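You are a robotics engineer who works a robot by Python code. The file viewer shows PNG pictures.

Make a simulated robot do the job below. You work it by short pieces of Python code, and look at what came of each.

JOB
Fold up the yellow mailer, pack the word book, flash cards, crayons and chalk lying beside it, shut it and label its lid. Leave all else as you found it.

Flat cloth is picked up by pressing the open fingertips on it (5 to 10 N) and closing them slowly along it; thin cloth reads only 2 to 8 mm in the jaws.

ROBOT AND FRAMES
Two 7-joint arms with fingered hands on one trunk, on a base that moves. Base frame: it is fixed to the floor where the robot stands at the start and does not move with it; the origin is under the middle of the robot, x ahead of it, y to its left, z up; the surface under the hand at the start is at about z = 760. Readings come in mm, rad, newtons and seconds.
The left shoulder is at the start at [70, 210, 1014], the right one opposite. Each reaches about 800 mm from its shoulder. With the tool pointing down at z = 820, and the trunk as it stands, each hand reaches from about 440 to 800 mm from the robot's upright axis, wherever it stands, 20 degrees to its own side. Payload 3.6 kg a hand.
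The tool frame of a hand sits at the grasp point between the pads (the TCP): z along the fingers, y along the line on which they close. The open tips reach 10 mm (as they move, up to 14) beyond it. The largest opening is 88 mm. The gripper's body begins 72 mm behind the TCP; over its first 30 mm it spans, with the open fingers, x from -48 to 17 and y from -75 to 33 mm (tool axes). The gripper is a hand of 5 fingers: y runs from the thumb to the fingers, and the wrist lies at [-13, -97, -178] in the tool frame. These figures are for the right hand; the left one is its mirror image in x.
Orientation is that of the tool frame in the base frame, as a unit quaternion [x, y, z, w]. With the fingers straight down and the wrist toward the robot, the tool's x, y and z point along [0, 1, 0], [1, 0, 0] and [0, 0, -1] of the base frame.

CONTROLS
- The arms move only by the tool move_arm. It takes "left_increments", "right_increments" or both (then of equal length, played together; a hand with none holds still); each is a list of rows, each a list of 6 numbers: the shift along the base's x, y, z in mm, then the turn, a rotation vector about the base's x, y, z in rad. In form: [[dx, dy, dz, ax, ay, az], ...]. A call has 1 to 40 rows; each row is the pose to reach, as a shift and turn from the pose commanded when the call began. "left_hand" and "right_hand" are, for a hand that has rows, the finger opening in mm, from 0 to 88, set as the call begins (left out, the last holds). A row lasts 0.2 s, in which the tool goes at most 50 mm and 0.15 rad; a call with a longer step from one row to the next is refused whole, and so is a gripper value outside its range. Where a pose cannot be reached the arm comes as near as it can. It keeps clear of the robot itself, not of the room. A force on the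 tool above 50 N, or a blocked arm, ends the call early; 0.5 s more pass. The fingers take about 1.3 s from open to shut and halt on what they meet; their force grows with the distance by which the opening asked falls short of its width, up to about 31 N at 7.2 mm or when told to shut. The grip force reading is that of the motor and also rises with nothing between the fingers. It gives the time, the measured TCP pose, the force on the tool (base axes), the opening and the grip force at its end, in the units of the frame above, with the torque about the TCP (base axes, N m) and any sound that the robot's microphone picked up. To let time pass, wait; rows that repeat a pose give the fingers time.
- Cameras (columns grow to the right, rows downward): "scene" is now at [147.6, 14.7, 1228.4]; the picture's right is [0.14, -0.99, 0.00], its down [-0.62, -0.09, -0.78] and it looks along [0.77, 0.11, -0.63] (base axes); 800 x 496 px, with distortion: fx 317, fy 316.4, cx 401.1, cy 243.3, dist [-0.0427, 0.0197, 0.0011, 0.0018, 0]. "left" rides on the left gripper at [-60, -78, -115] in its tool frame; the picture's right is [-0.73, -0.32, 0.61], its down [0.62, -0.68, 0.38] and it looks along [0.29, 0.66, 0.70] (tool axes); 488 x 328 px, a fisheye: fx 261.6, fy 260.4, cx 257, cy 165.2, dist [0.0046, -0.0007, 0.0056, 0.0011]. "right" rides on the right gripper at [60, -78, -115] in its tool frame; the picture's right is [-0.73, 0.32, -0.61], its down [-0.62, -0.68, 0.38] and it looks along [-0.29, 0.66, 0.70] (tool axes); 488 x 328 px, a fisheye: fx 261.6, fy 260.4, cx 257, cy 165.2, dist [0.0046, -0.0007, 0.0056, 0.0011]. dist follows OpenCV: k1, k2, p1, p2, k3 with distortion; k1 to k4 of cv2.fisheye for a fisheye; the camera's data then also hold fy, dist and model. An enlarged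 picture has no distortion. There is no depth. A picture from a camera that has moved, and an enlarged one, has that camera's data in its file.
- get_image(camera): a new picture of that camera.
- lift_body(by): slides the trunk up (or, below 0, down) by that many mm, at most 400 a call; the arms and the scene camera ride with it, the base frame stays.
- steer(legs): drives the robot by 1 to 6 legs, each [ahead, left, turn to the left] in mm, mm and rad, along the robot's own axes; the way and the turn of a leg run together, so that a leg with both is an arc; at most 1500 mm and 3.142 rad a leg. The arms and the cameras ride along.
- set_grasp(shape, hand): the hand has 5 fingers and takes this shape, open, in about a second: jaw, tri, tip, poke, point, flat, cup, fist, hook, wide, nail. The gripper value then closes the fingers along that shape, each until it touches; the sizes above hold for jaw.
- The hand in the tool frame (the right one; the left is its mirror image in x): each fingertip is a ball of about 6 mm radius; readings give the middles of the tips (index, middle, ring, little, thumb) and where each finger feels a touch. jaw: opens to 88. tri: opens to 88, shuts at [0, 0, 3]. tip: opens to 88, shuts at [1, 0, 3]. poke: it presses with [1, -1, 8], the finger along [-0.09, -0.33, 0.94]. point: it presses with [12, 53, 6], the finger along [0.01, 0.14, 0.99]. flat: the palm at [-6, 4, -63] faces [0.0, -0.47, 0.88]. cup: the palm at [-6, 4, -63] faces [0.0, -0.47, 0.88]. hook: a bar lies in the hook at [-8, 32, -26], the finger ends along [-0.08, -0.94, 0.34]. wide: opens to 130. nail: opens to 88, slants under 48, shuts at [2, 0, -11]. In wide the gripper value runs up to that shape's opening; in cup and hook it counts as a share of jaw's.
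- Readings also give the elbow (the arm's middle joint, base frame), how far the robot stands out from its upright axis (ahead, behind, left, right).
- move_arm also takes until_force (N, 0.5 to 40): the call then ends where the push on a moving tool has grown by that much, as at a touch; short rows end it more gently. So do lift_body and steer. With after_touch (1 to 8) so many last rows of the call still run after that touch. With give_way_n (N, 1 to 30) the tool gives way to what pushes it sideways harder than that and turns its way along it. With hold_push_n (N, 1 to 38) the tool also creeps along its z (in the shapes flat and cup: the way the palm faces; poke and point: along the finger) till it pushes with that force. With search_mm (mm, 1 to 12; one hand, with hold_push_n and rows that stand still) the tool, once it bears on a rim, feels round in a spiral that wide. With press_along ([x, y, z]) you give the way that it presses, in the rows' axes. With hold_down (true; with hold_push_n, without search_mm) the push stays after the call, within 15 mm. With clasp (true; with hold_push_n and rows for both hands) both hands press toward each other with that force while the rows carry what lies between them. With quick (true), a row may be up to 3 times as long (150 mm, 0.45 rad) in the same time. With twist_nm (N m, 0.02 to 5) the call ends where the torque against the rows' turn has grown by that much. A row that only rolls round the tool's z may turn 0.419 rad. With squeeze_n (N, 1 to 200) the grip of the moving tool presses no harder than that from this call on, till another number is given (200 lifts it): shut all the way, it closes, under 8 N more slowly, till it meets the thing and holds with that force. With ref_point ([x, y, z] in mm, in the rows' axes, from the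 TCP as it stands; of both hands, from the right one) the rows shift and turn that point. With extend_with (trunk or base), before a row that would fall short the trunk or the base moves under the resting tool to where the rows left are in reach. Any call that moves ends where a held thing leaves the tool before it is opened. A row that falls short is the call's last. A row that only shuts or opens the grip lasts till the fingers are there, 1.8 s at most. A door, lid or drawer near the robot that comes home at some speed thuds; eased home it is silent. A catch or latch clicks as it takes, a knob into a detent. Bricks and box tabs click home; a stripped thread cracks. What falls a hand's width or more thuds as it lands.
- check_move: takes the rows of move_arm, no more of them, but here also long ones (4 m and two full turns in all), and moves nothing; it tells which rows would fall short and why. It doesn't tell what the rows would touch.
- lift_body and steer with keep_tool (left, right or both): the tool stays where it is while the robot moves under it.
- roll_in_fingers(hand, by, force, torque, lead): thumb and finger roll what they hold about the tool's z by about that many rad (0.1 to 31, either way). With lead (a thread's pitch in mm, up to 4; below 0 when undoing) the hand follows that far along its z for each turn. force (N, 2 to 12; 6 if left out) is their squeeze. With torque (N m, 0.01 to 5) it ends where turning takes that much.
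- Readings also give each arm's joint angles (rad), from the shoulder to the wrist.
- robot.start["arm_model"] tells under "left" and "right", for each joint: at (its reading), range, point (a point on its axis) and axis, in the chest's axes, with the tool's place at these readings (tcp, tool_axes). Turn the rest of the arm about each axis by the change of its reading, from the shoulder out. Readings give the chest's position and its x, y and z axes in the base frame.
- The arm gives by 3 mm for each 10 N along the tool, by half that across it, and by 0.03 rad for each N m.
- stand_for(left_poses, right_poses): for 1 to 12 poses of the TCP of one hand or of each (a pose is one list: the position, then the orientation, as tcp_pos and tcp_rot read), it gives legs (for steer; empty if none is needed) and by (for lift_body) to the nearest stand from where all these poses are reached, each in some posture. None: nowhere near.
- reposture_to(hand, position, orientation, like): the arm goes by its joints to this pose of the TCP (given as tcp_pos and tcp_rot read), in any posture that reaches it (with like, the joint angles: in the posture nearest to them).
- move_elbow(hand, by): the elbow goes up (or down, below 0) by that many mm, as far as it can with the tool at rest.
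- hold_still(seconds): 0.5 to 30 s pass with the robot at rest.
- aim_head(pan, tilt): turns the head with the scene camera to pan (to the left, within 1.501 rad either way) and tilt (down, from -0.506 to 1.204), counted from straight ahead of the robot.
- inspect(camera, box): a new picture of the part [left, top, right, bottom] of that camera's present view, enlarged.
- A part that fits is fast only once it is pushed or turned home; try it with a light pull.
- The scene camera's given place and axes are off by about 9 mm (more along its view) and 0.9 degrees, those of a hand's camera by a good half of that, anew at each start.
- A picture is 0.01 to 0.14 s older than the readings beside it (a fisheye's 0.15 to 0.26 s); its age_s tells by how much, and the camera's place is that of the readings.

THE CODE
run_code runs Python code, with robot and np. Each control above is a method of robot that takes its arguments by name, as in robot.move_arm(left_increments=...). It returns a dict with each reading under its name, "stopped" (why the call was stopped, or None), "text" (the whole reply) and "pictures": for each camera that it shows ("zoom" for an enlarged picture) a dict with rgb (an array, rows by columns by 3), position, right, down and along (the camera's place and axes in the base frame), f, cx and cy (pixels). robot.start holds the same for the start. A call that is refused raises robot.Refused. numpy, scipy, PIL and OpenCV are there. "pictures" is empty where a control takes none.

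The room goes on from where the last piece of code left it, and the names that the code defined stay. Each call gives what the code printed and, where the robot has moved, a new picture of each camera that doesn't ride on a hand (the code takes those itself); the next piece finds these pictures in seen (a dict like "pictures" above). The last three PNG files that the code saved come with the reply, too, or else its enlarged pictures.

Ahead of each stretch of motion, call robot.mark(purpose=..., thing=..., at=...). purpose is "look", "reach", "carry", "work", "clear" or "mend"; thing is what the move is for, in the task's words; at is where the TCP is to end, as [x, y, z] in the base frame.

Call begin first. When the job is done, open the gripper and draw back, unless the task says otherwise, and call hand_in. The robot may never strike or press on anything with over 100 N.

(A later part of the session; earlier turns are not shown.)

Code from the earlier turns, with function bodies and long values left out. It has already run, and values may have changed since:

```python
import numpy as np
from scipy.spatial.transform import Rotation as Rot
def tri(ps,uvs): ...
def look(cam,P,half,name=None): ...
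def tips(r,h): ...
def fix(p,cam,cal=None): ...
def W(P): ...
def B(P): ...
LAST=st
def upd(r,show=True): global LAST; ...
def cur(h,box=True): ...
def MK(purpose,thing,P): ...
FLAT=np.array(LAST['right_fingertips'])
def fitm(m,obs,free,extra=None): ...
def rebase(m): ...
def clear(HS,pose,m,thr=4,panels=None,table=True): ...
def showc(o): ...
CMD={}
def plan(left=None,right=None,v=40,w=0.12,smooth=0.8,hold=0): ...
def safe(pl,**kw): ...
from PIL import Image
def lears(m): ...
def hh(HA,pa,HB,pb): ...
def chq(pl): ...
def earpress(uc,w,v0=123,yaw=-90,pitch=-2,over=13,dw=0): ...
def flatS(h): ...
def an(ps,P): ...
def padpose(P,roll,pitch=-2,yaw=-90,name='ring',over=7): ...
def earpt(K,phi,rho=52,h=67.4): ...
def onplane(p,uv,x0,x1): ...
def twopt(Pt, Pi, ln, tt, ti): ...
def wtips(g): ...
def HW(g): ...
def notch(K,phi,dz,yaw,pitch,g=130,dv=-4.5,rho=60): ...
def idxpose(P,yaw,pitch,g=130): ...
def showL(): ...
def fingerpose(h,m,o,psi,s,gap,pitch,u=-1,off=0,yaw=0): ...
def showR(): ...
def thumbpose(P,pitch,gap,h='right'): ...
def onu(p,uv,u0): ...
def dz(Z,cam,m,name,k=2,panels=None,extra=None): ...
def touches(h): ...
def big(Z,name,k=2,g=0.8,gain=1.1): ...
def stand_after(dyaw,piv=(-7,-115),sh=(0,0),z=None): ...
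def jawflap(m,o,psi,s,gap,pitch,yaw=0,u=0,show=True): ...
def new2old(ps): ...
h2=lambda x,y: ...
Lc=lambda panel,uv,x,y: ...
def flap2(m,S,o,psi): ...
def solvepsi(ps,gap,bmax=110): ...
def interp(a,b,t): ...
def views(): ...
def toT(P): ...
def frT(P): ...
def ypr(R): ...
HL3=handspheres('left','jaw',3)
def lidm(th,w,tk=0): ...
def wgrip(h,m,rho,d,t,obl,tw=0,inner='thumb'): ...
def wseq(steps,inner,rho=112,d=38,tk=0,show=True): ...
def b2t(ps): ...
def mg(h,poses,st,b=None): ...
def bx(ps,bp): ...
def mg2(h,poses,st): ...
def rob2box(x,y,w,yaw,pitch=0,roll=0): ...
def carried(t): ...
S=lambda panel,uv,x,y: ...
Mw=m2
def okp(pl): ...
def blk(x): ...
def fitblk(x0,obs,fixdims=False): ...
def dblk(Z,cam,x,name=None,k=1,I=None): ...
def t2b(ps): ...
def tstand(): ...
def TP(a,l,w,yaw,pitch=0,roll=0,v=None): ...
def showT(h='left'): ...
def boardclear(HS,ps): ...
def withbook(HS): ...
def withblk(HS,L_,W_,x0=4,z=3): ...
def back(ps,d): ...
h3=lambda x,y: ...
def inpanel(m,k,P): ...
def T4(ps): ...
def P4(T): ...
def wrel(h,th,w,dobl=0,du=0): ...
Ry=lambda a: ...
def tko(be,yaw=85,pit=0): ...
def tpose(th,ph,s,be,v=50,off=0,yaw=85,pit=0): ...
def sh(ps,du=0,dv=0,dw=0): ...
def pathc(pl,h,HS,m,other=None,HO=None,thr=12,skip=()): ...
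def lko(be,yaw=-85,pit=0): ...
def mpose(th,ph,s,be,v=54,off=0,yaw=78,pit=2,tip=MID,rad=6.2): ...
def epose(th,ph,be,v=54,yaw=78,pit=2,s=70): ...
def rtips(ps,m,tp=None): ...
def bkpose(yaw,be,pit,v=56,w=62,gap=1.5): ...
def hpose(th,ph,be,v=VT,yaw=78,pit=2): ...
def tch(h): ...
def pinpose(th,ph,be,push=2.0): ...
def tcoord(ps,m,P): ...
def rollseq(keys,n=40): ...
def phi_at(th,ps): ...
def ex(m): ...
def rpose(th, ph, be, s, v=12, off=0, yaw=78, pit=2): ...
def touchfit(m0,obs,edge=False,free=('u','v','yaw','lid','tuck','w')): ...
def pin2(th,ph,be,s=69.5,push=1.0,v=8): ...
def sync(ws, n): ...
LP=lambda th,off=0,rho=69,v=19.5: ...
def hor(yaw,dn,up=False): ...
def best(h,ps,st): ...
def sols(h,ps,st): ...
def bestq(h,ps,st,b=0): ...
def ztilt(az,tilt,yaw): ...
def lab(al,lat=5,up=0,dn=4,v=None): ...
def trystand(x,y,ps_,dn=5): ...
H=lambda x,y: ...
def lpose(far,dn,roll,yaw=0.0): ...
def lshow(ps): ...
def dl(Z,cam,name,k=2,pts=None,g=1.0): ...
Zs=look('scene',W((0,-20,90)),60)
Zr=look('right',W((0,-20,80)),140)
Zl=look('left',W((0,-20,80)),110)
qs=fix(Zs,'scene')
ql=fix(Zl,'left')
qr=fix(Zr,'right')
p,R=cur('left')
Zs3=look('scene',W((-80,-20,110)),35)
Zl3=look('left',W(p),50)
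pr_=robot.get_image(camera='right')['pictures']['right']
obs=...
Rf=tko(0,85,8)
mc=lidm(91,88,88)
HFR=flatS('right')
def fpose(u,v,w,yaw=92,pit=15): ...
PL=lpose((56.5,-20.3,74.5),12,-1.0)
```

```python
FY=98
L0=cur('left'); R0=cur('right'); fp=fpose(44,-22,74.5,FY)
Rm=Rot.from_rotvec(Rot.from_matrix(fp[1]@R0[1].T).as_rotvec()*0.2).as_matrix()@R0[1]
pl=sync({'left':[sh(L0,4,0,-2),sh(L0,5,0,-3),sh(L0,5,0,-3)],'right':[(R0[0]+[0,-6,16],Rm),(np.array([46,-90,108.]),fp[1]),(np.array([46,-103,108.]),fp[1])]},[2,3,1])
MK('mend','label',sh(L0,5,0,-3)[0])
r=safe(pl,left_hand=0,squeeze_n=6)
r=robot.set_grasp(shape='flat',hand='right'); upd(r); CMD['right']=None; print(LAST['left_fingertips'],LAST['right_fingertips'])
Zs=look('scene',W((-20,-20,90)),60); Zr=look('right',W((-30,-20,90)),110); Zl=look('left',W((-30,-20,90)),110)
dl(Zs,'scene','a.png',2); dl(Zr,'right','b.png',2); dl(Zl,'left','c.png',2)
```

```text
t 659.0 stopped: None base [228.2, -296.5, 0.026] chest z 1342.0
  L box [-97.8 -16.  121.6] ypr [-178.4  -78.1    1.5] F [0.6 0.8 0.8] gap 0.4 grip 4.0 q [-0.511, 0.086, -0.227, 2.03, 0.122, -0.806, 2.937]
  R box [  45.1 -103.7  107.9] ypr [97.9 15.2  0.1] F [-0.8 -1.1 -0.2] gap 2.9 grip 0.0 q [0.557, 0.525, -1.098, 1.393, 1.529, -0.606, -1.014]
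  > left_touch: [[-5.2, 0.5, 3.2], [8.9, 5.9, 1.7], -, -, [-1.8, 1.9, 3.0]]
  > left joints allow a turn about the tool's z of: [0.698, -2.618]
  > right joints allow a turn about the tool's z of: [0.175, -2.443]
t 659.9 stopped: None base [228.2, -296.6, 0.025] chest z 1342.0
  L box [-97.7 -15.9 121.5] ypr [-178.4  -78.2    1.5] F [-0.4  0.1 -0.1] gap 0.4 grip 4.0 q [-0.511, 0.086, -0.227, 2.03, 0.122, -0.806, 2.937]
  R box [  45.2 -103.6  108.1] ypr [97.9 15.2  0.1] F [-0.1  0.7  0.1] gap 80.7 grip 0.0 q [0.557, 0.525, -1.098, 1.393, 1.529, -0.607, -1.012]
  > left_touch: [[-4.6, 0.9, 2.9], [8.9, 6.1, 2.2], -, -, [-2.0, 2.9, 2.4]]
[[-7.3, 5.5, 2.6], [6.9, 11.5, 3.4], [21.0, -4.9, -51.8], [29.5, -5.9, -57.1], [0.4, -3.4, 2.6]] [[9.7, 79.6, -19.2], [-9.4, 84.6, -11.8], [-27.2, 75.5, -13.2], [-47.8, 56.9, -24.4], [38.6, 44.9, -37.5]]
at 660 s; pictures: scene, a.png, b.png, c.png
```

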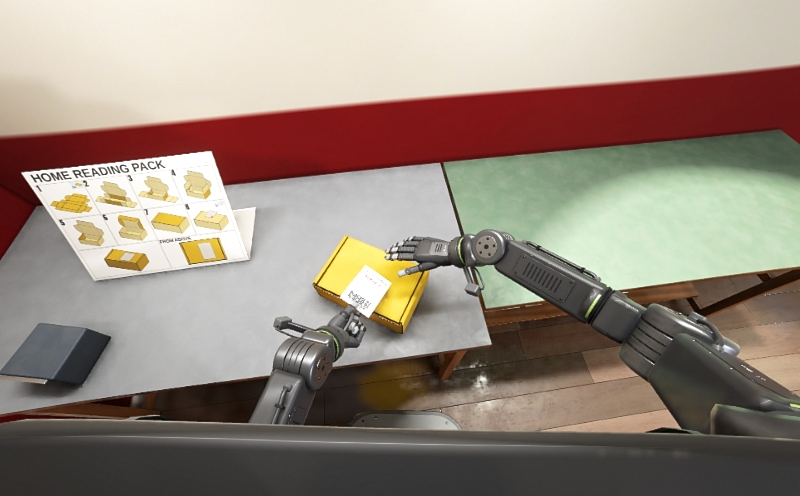

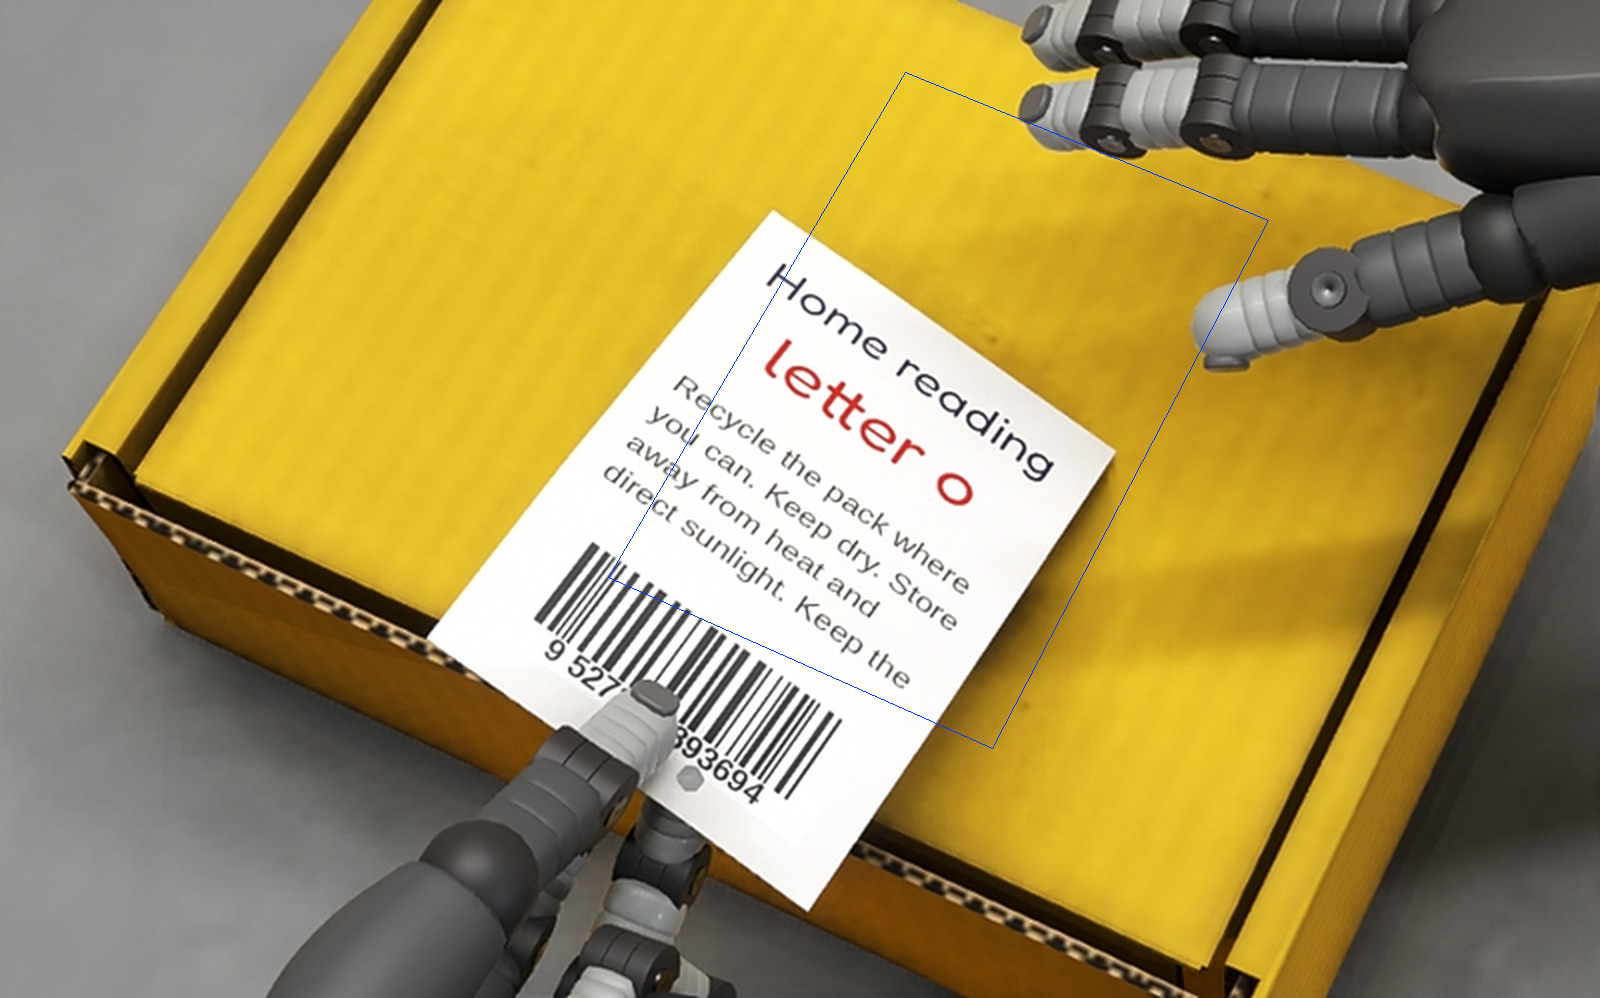

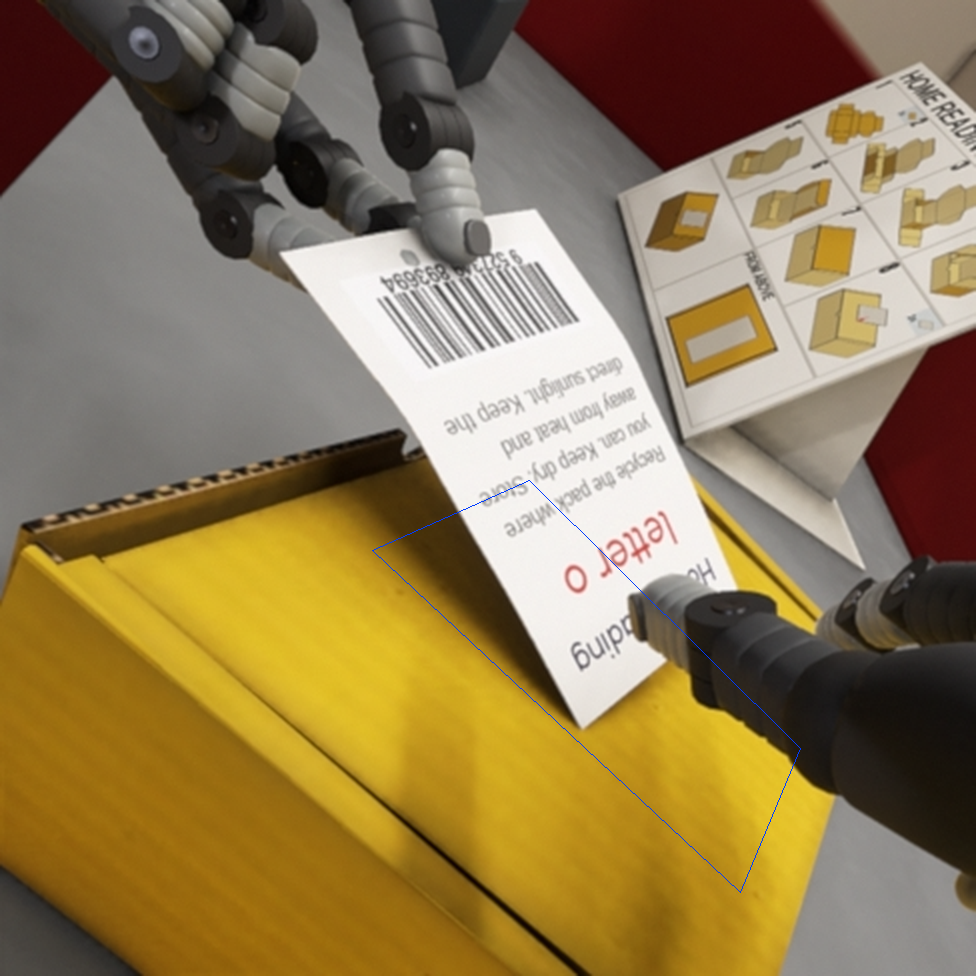

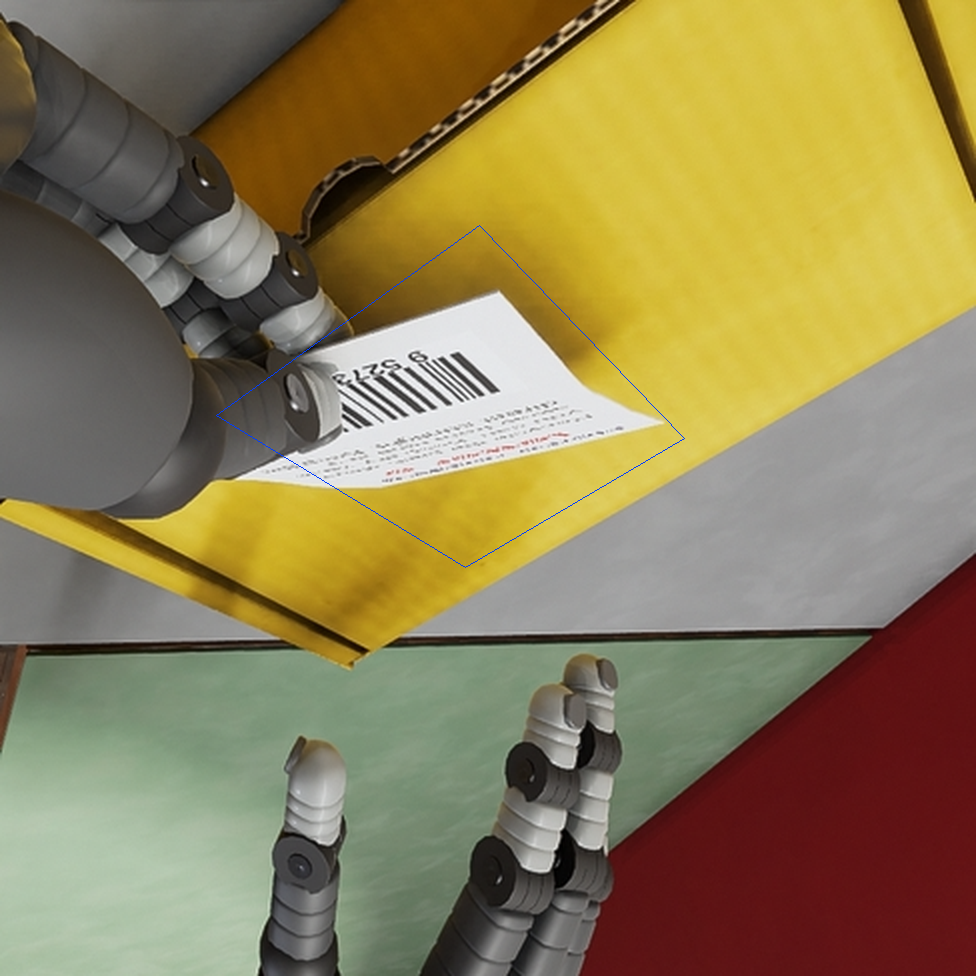

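```python
qs=fix(Zs,'scene'); ql=fix(Zl,'left'); qr=fix(Zr,'right'); p,R=cur('left'); LC2={}
for nm,cs,us in [('NL',[qs,qr,ql],[H(427,638),H(537,210),H(499,291)]),('NR',[qs,qr],[H(808,911),H(280,252)]),('FL',[qs,ql],[H(773,210),H(664,425)]),('FR',[qs,qr,ql],[H(1116,452),H(583,729),H(384,487)])]:
    X,e=tri(cs,us); LC2[nm]=(B(X)-p)@R; print(nm,np.round(B(X),1),np.round((B(X)-p)@R,1),np.round(e,1))
LC=LC2
for dn,ro in [(12,-16),(12,-20),(15,-18),(18,-18)]:
    ps=lpose((56.5,-20.3,74.5),dn,ro); lshow(ps); print('   ',ypr(ps[1]),showc(dict(sorted(clear(HL3,ps,mc,30).items(),key=lambda x:x[1])[:3])))
    chq(plan(left=[sh(cur('left'),0,0,10),sh(ps,-20,0,14),sh(ps,0,0,10),ps,sh(ps,8,0,0)]))
```

```text
NL [-96.8  21.8 129.6] [-37.5  -9.3   0. ] [1.  0.7 0.9]
NR [-105.   -51.4  108. ] [34.9 15.9 -5.1] [0. 0.]
FL [11.8 19.8 94.9] [-33.4   2.6 113.3] [0.2 0.2]
FR [  3.2 -51.9  73.3] [ 37.4  27.7 107.8] [1.  0.6 0.8]
TCP [-48.9 -21.6 111.2] {'NL': [-51.9, 16.9, 109.9], 'NR': [-52.4, -59.9, 106.8], 'FL': [57.0, 17.4, 76.2], 'FR': [56.0, -58.0, 72.8]}
    [-173.  -78.   16.] middle/F:5.4 index/F:6.4 middle/lid:9
every row is in reach
TCP [-49.1 -20.2 110.8] {'NL': [-52.4, 18.1, 106.8], 'NR': [-52.1, -58.7, 108.9], 'FL': [56.7, 17.4, 73.6], 'FR': [56.3, -58.0, 75.4]}
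    [-172.  -77.   20.] index/F:6.2 middle/F:6.3 index/lid:9.6
every row is in reach
TCP [-47.  -20.8 116.5] {'NL': [-50.3, 17.6, 113.8], 'NR': [-50.4, -59.3, 113.6], 'FL': [56.8, 17.4, 74.8], 'FR': [56.2, -58.0, 74.2]}
    [-171.  -74.   17.] middle/F:13.1 index/F:13.6 middle/lid:16.1
every row is in reach
TCP [-44.6 -20.7 121.8] {'NL': [-48.1, 17.7, 119.2], 'NR': [-48.1, -59.2, 119.3], 'FL': [56.8, 17.4, 74.6], 'FR': [56.2, -58.0, 74.4]}
    [-170.  -71.   17.] middle/F:20.4 index/F:20.8 middle/lid:22.7
every row is in reach
at 660 s; pictures: scene
```

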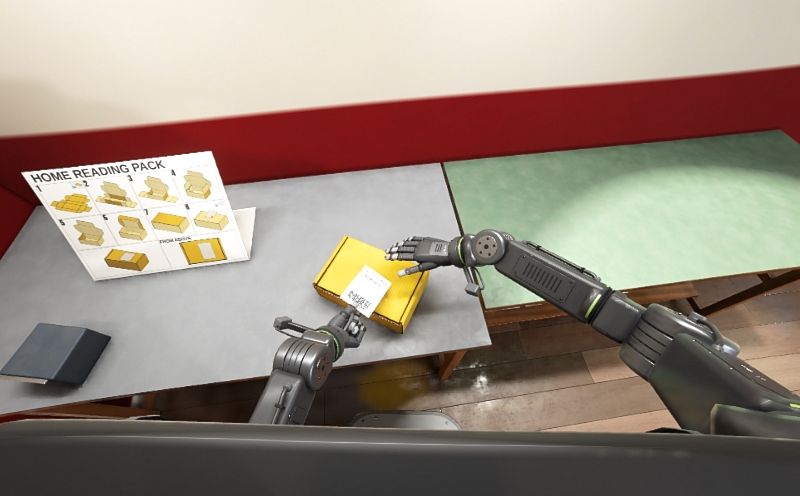

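```python
PL=lpose((56.5,-20.3,74.5),12,-18); L0=cur('left')
FLAT=np.array(LAST['right_fingertips'])
fp=fpose(44,-22,74.5,FY,15); print(np.round(fp[0]+FLAT@fp[1].T).tolist())
pl=plan(left=[sh(L0,2,0,6),sh(PL,-25,2,14),(*sh(PL,0,0,9),12)],right=[sh(fp,0,0,38)],v=18,w=0.08,smooth=0.6)
print(len(pl['left']))
MK('mend','label',sh(PL,0,0,9)[0])
r=safe(pl); print(LAST['left_fingertips'])
Zs=look('scene',W((0,-20,90)),60); Zr=look('right',W((0,-20,90)),100); Zl=look('left',W((0,-20,90)),110)
ps=cur('left'); lshow(ps); pts=[ps[0]+ps[1]@v for v in LC.values()]
dl(Zs,'scene','a.png',2,pts); dl(Zr,'right','b.png',2,pts); dl(Zl,'left','c.png',2,pts)
```

```text
[[26.0, -31.0, 86.0], [44.0, -22.0, 80.0], [63.0, -29.0, 79.0], [86.0, -46.0, 86.0], [3.0, -73.0, 95.0]]
9
t 662.2 stopped: None base [228.2, -296.5, 0.025] chest z 1342.0
  L box [-48.3 -22.4 119.7] ypr [-172.6  -77.1   17.5] F [-0.5  0.1  1.1] gap 0.1 grip 4.3 q [-0.354, 0.014, -0.187, 1.916, 0.337, -0.901, 3.007]
  R box [  46.5 -100.2   85.3] ypr [97.9 15.2  0.1] F [-0.6 -0.8 -0.3] gap 80.7 grip 0.0 q [0.538, 0.469, -1.079, 1.288, 1.578, -0.604, -1.124]
  > left_touch: [[-4.6, 0.5, 2.7], [9.7, 5.6, 2.5], -, -, [-1.7, 1.4, 3.3]]
  > left joints allow a turn about the tool's z of: [0.873, -1.047]
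  > right joints allow a turn about the tool's z of: [0.175, -2.269]
[[-7.3, 5.5, 2.6], [7.1, 10.0, 2.6], [21.6, -5.0, -53.5], [31.4, -5.5, -58.2], [0.4, -3.4, 2.6]]
TCP [-48.3 -22.4 119.7] {'NL': [-51.2, 16.0, 117.1], 'NR': [-51.9, -60.9, 116.5], 'FL': [57.7, 15.0, 83.1], 'FR': [56.3, -60.4, 82.3]}
at 662 s; pictures: scene, a.png, b.png, c.png
```

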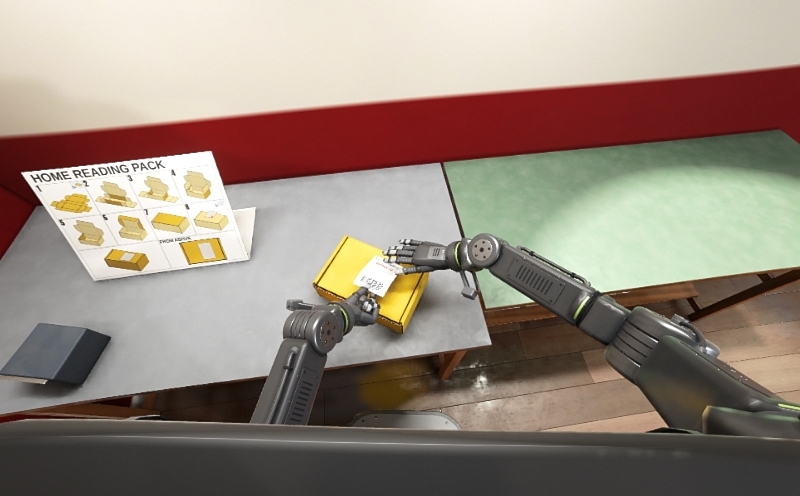

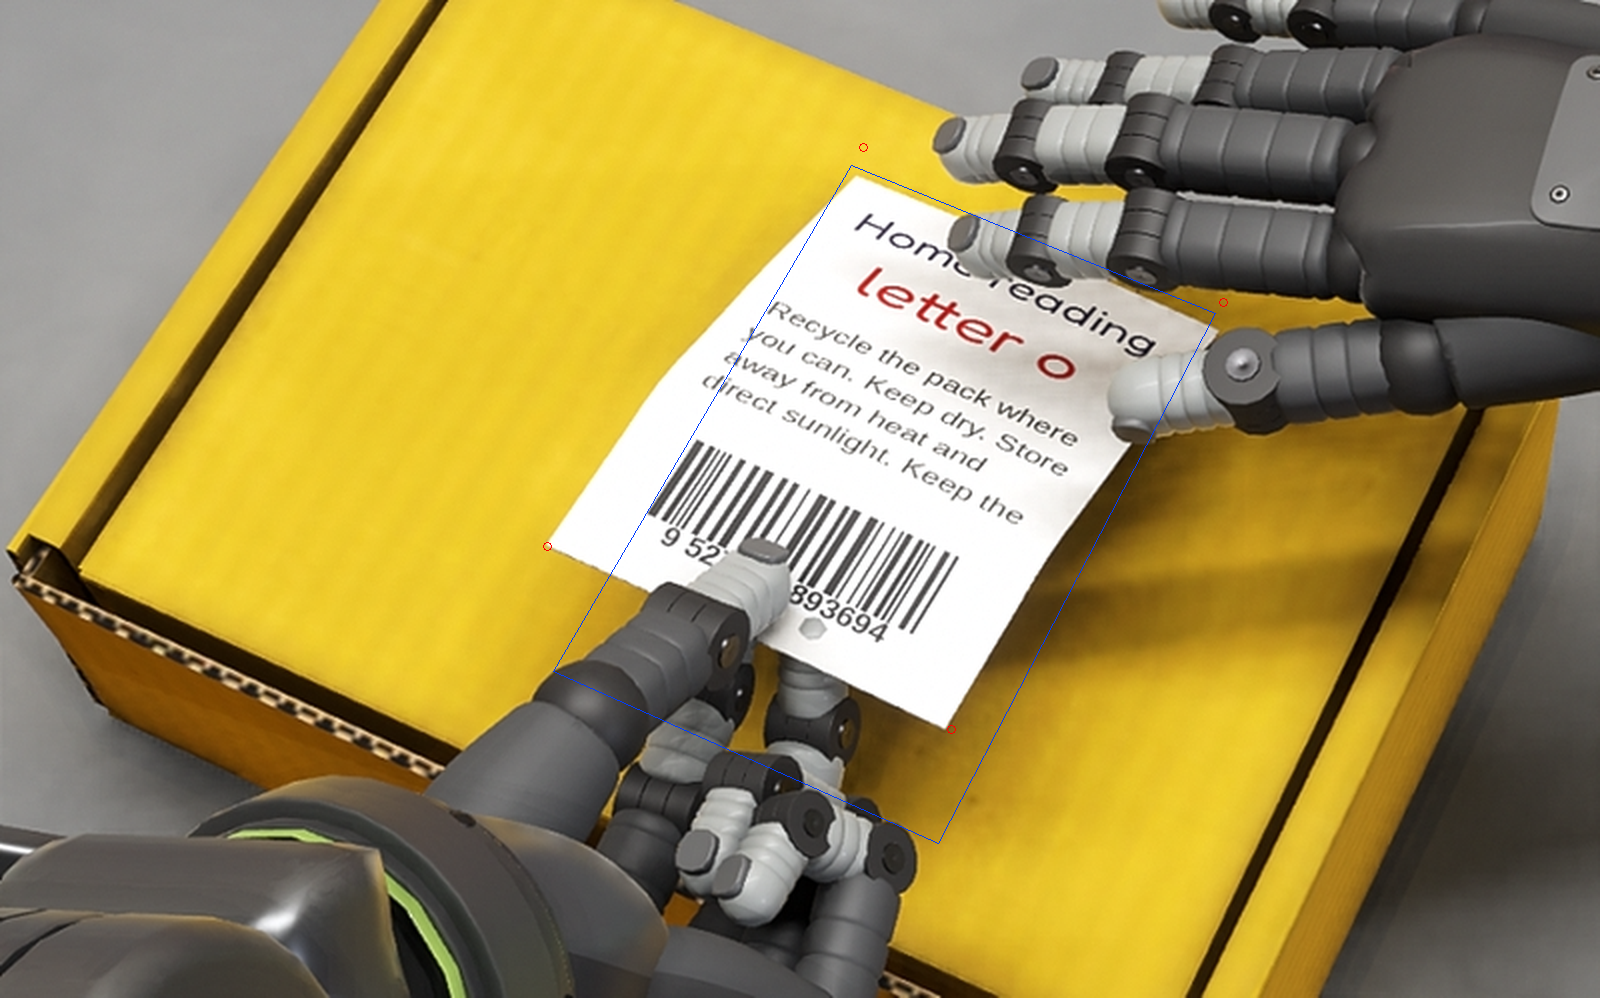

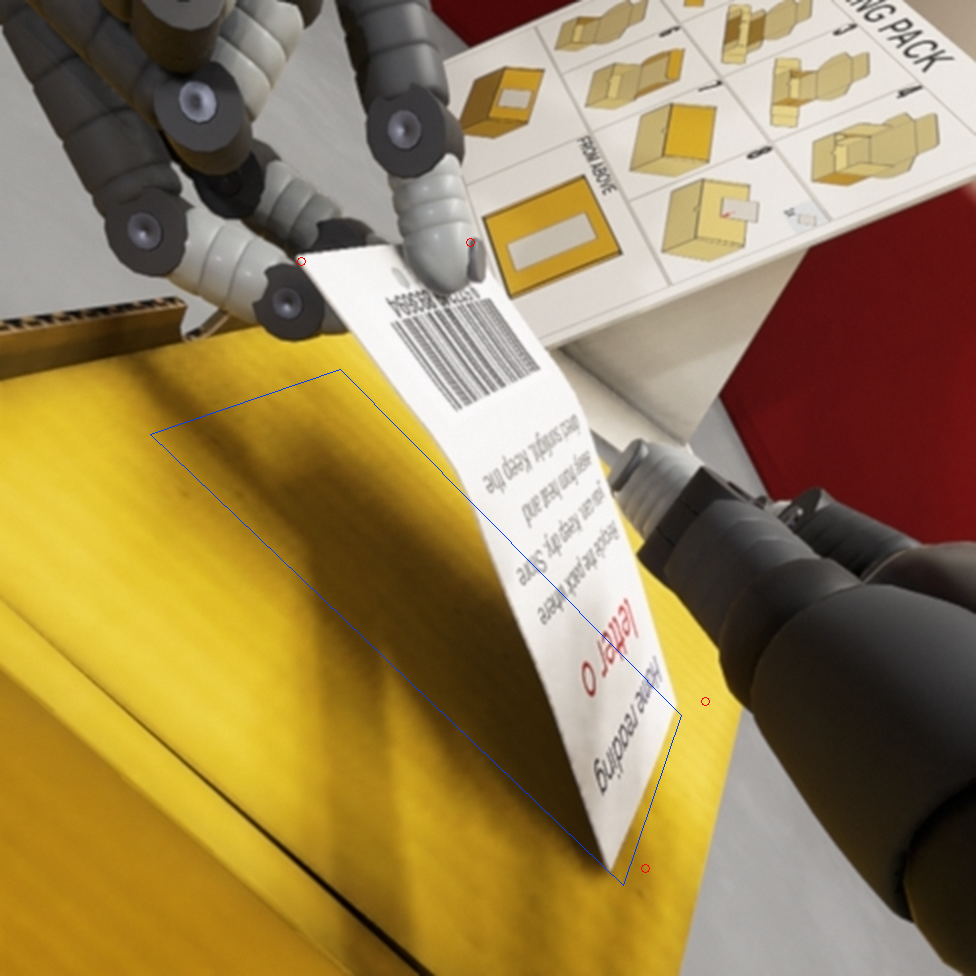

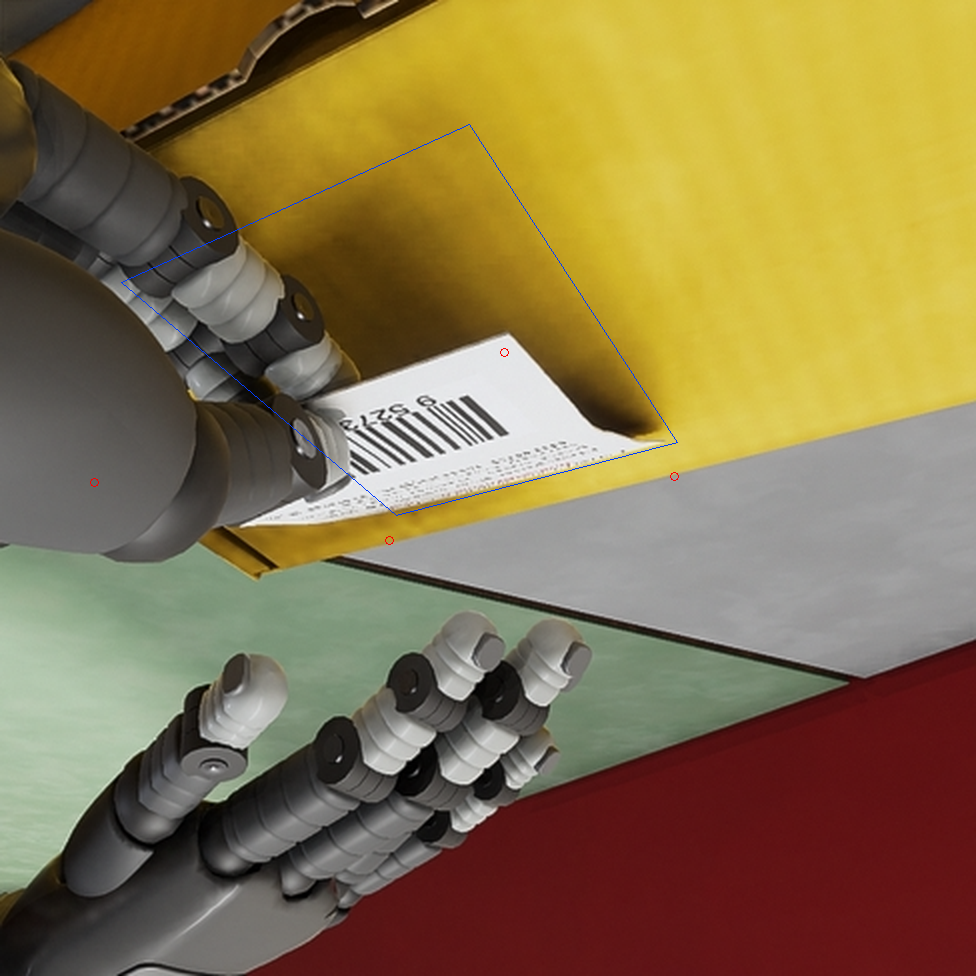

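```python
FLAT=np.array([[9.2,81.2,-21.2],[-9.8,89.4,-15.5],[-28,82.5,-20],[-45.8,64.2,-30.1],[33.4,47.8,-39.6]])
L0=cur('left'); fp=fpose(43,-20,74.5,FY,15)
La=(np.array([-48.5,-21,111.5]),L0[1]); Lb=(np.array([-41.5,-21,110.5]),L0[1])
print(showc(dict(sorted(clear(HL3,Lb,mc,30).items(),key=lambda x:x[1])[:3])))
pl=sync({'left':[La,Lb,Lb,Lb],'right':[sh(fp,0,0,18),sh(fp,0,0,1),sh(fp,0,0,-7),sh(fp,0,0,-7)]},[3,4,3,3])
MK('work','label',sh(fp,0,0,-3)[0])
r=safe(pl,right_hand=88); print(LAST['left_fingertips'],LAST['right_fingertips']); print(np.round(B(tips(LAST,'right')),1))
Zs=look('scene',W((0,-20,90)),60); Zr=look('right',W((0,-20,90)),100); Zl=look('left',W((0,-20,90)),110)
dl(Zs,'scene','a.png',2); dl(Zr,'right','b.png',2); dl(Zl,'left','c.png',2)
```

```text
middle/F:6.8 index/F:7 middle/lid:7.8
t 666.3 stopped: None base [228.2, -296.5, 0.025] chest z 1342.0
  L box [-41.9 -20.  109.7] ypr [-172.7  -77.2   17.3] F [ 0.7 -1.4  0.1] gap 0.1 grip 4.3 q [-0.328, 0.009, -0.183, 1.859, 0.349, -0.873, 2.991]
  R box [  44.8 -101.6   38.9] ypr [97.8 15.7 -0.1] F [-0.6 -0.2  6.4] gap 0.0 grip 0.0 q [0.48, 0.36, -1.002, 1.063, 1.7, -0.623, -1.407]
  > left_mean force: [-0.07, -0.65, -0.17]
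  > left_touch: [[-5.4, 1.1, 3.1], [8.3, 5.3, 3.0], -, -, [-0.5, 2.3, 1.8]]
  > right_mean force: [0.12, -0.9, 5.4]
  > right_touch: [[9.9, 80.2, -15.9], [-9.4, 88.3, -13.5], [-28.3, 81.2, -15.9], -, -]
  > left joints allow a turn about the tool's z of: [0.698, -2.269]
  > right joints allow a turn about the tool's z of: [0.175, -0.873]
[[-7.3, 5.5, 2.6], [7.1, 10.0, 2.6], [21.6, -5.0, -53.5], [31.4, -5.5, -58.2], [0.4, -3.4, 2.6]] [[10.3, 81.4, -20.6], [-8.1, 90.3, -18.0], [-27.7, 82.9, -21.0], [-46.0, 64.1, -30.4], [33.8, 48.2, -38.9]]
[[ 24.6 -30.9  80.7]
 [ 41.6 -19.2  80.6]
 [ 62.1 -24.4  81.5]
 [ 83.  -42.4  85.5]
 [  6.3 -70.6  89.3]]
at 666 s; pictures: scene, a.png, b.png, c.png
```

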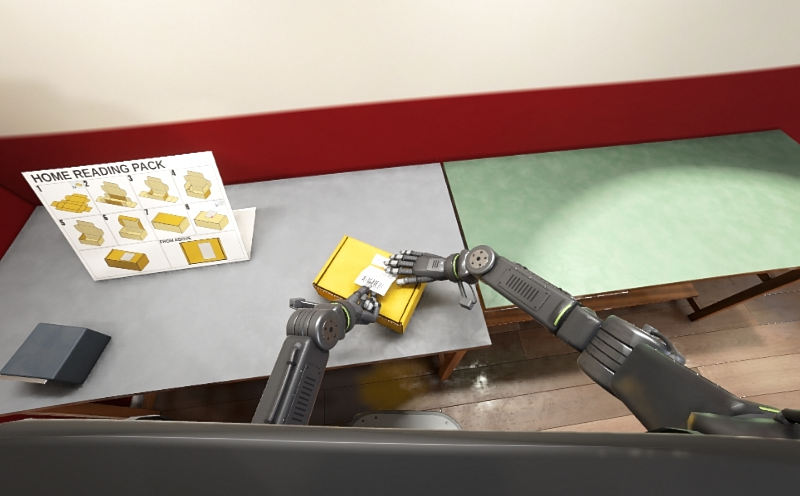

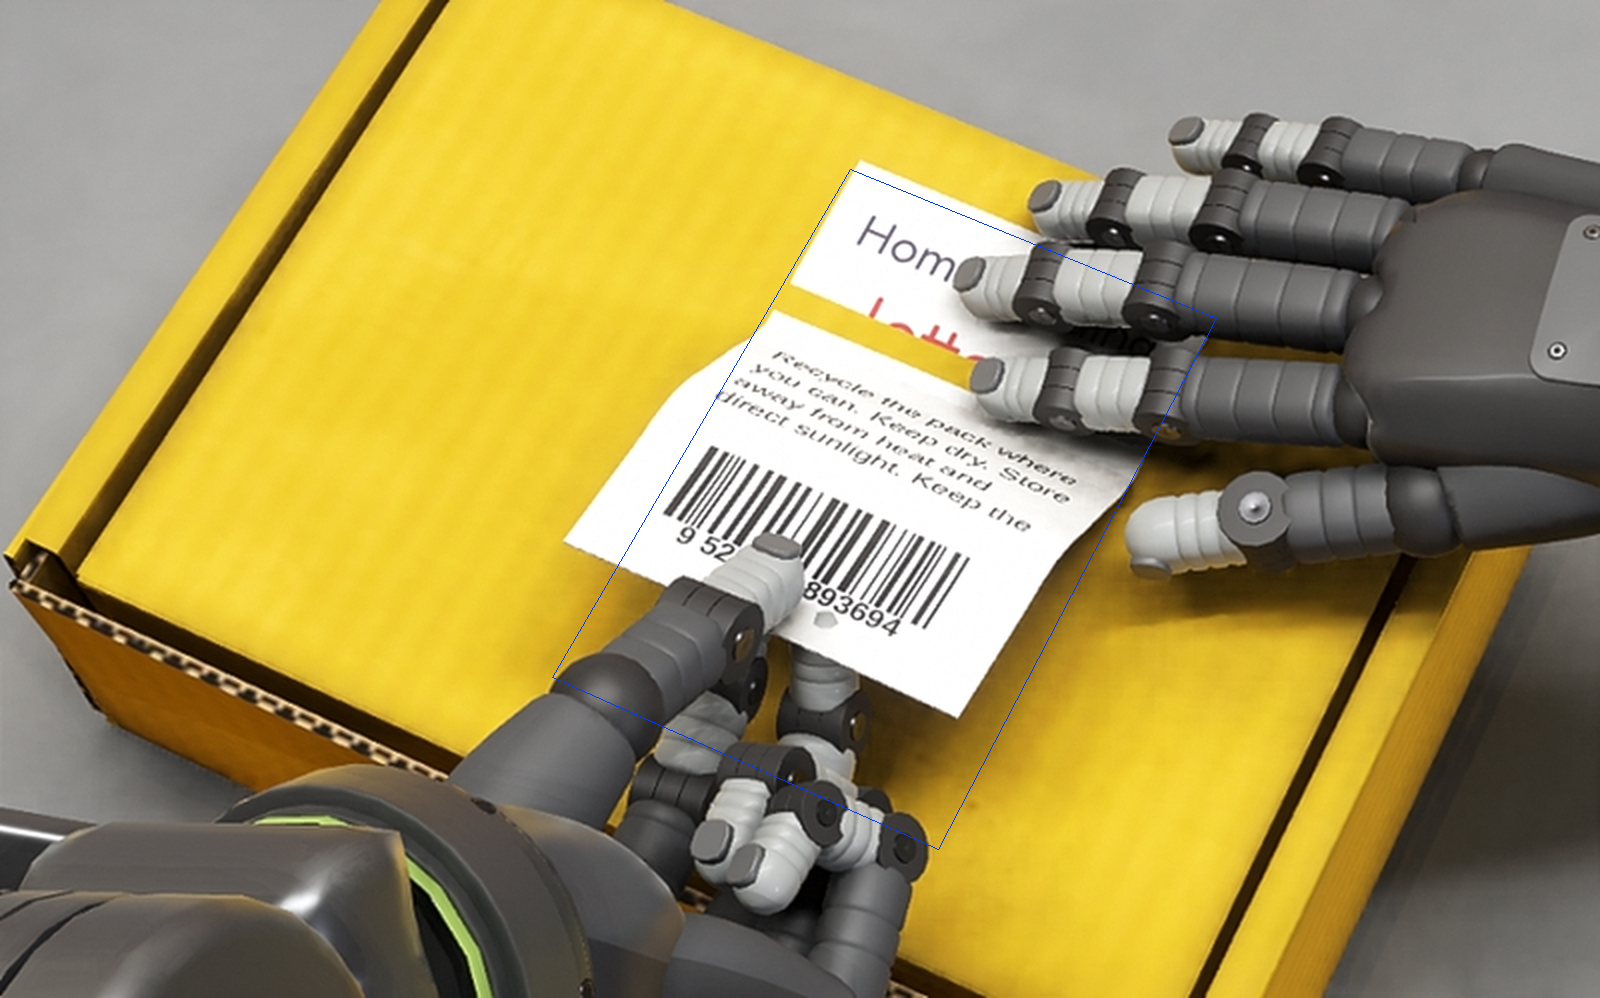

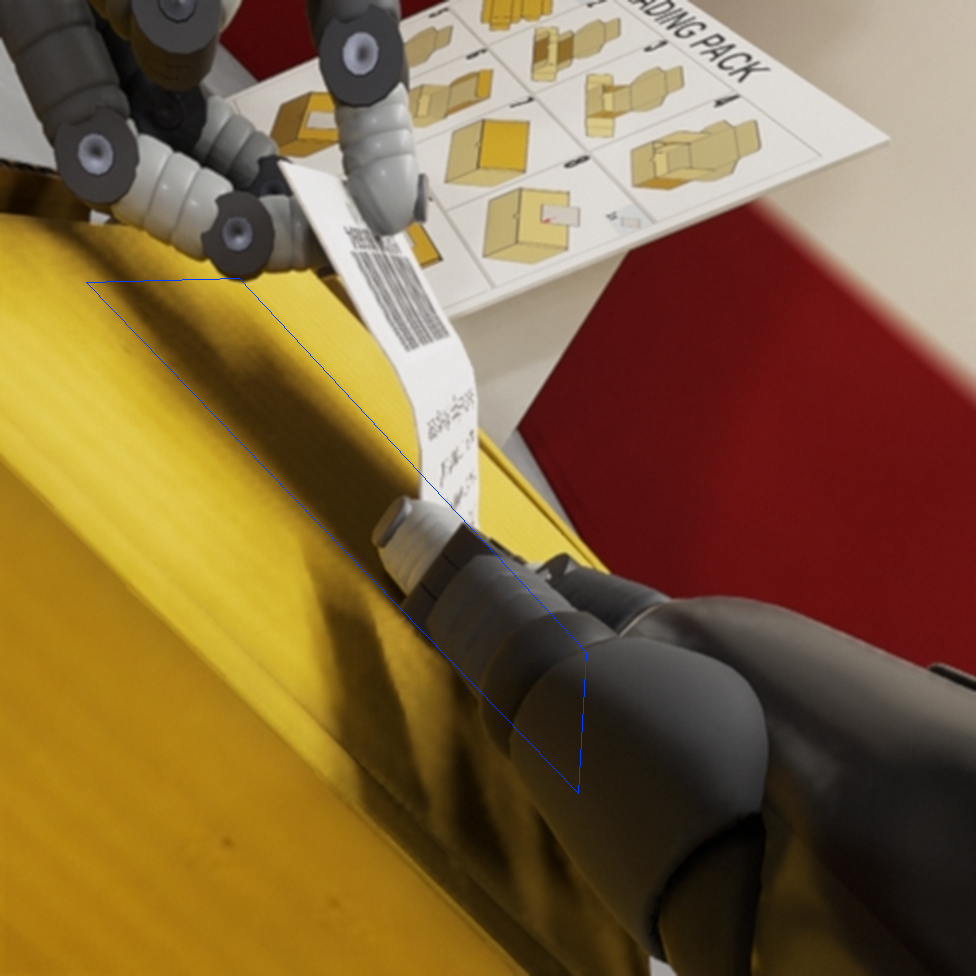

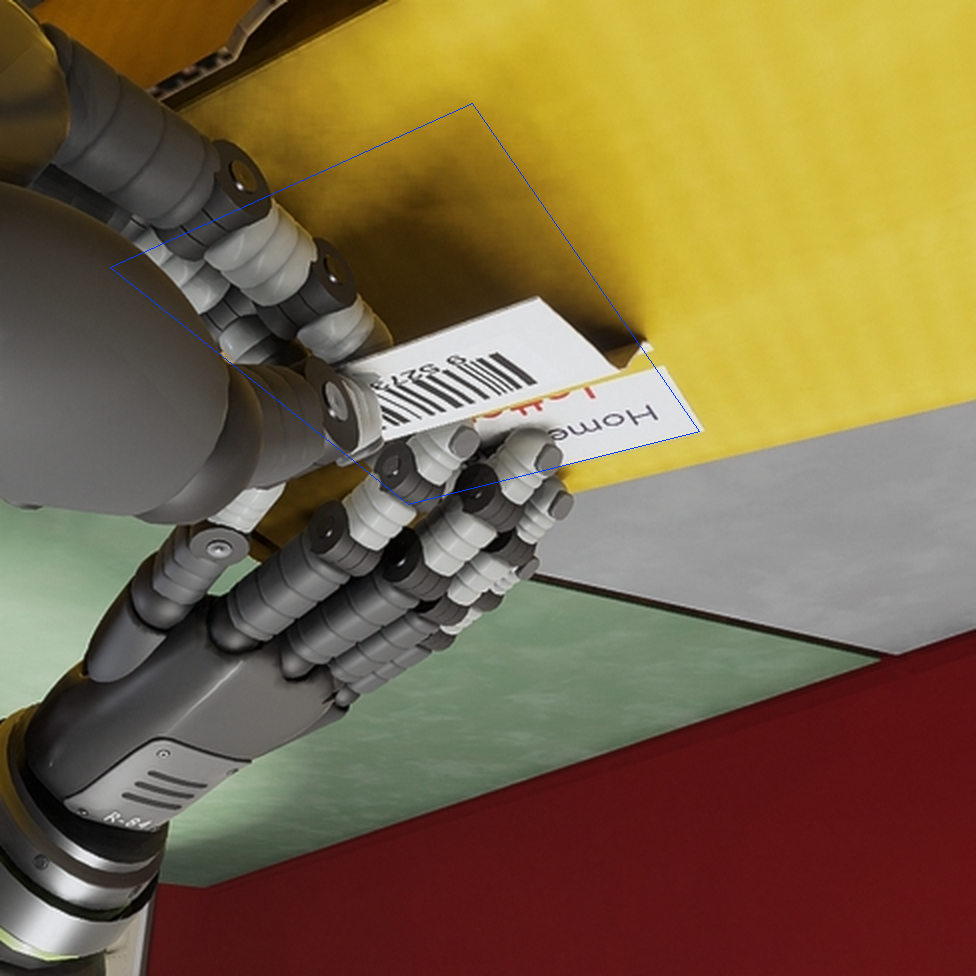

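```python
L0=cur('left'); fq=fpose(43,-20,74.5-16,FY,12.5)
pl=sync({'left':[sh(L0,0,0,1),sh(L0,0,0,1)],'right':[fq,fq]},[3,3])
MK('work','label',fq[0])
r=safe(pl,left_hand=20); print(LAST['left_fingertips'],LAST['right_fingertips']); print(np.round(B(tips(LAST,'right')),1))
Zs=look('scene',W((0,-20,90)),60); Zr=look('right',W((-35,-20,100)),70); Zl=look('left',W((-30,-20,100)),80)
dl(Zs,'scene','a.png',2); dl(Zr,'right','b.png',2); dl(Zl,'left','c.png',2)
```

```text
t 668.2 stopped: None base [228.2, -296.6, 0.025] chest z 1342.2
  L box [-41.5 -20.3 110.9] ypr [-172.6  -77.2   17.4] F [-0.8  1.1  0.3] gap 20.8 grip 0.1 q [-0.326, 0.007, -0.183, 1.862, 0.346, -0.88, 2.993]
  R box [  45.5 -103.4   36. ] ypr [98.1 14.7 -0.3] F [ 1.   0.8 13.7] gap 0.0 grip 0.1 q [0.489, 0.361, -1.012, 1.063, 1.684, -0.623, -1.391]
  > left_mean force: [0.44, 0.71, 0.05]
  > right_mean force: [0.8, -0.37, 13.04]
  > right_touch: [[9.7, 79.9, -17.8], [-9.2, 90.3, -15.1], [-27.2, 81.6, -17.8], -, -]
  > left joints allow a turn about the tool's z of: [0.698, -1.222]
  > right joints allow a turn about the tool's z of: [0.175, -0.873]
[[-7.1, 15.8, 3.1], [6.4, 15.8, 3.9], [21.4, -5.5, -46.2], [30.8, -6.4, -52.5], [1.0, -16.4, 1.9]] [[10.0, 81.6, -21.2], [-9.1, 91.1, -18.7], [-26.9, 83.9, -22.6], [-46.0, 64.1, -30.4], [33.8, 48.2, -38.9]]
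[[ 25.  -32.1  77.2]
 [ 42.5 -19.6  77.3]
 [ 61.3 -25.   79.3]
 [ 83.2 -43.2  81.9]
 [  6.6 -71.9  85.7]]
at 668 s; pictures: scene, a.png, b.png, c.png
```

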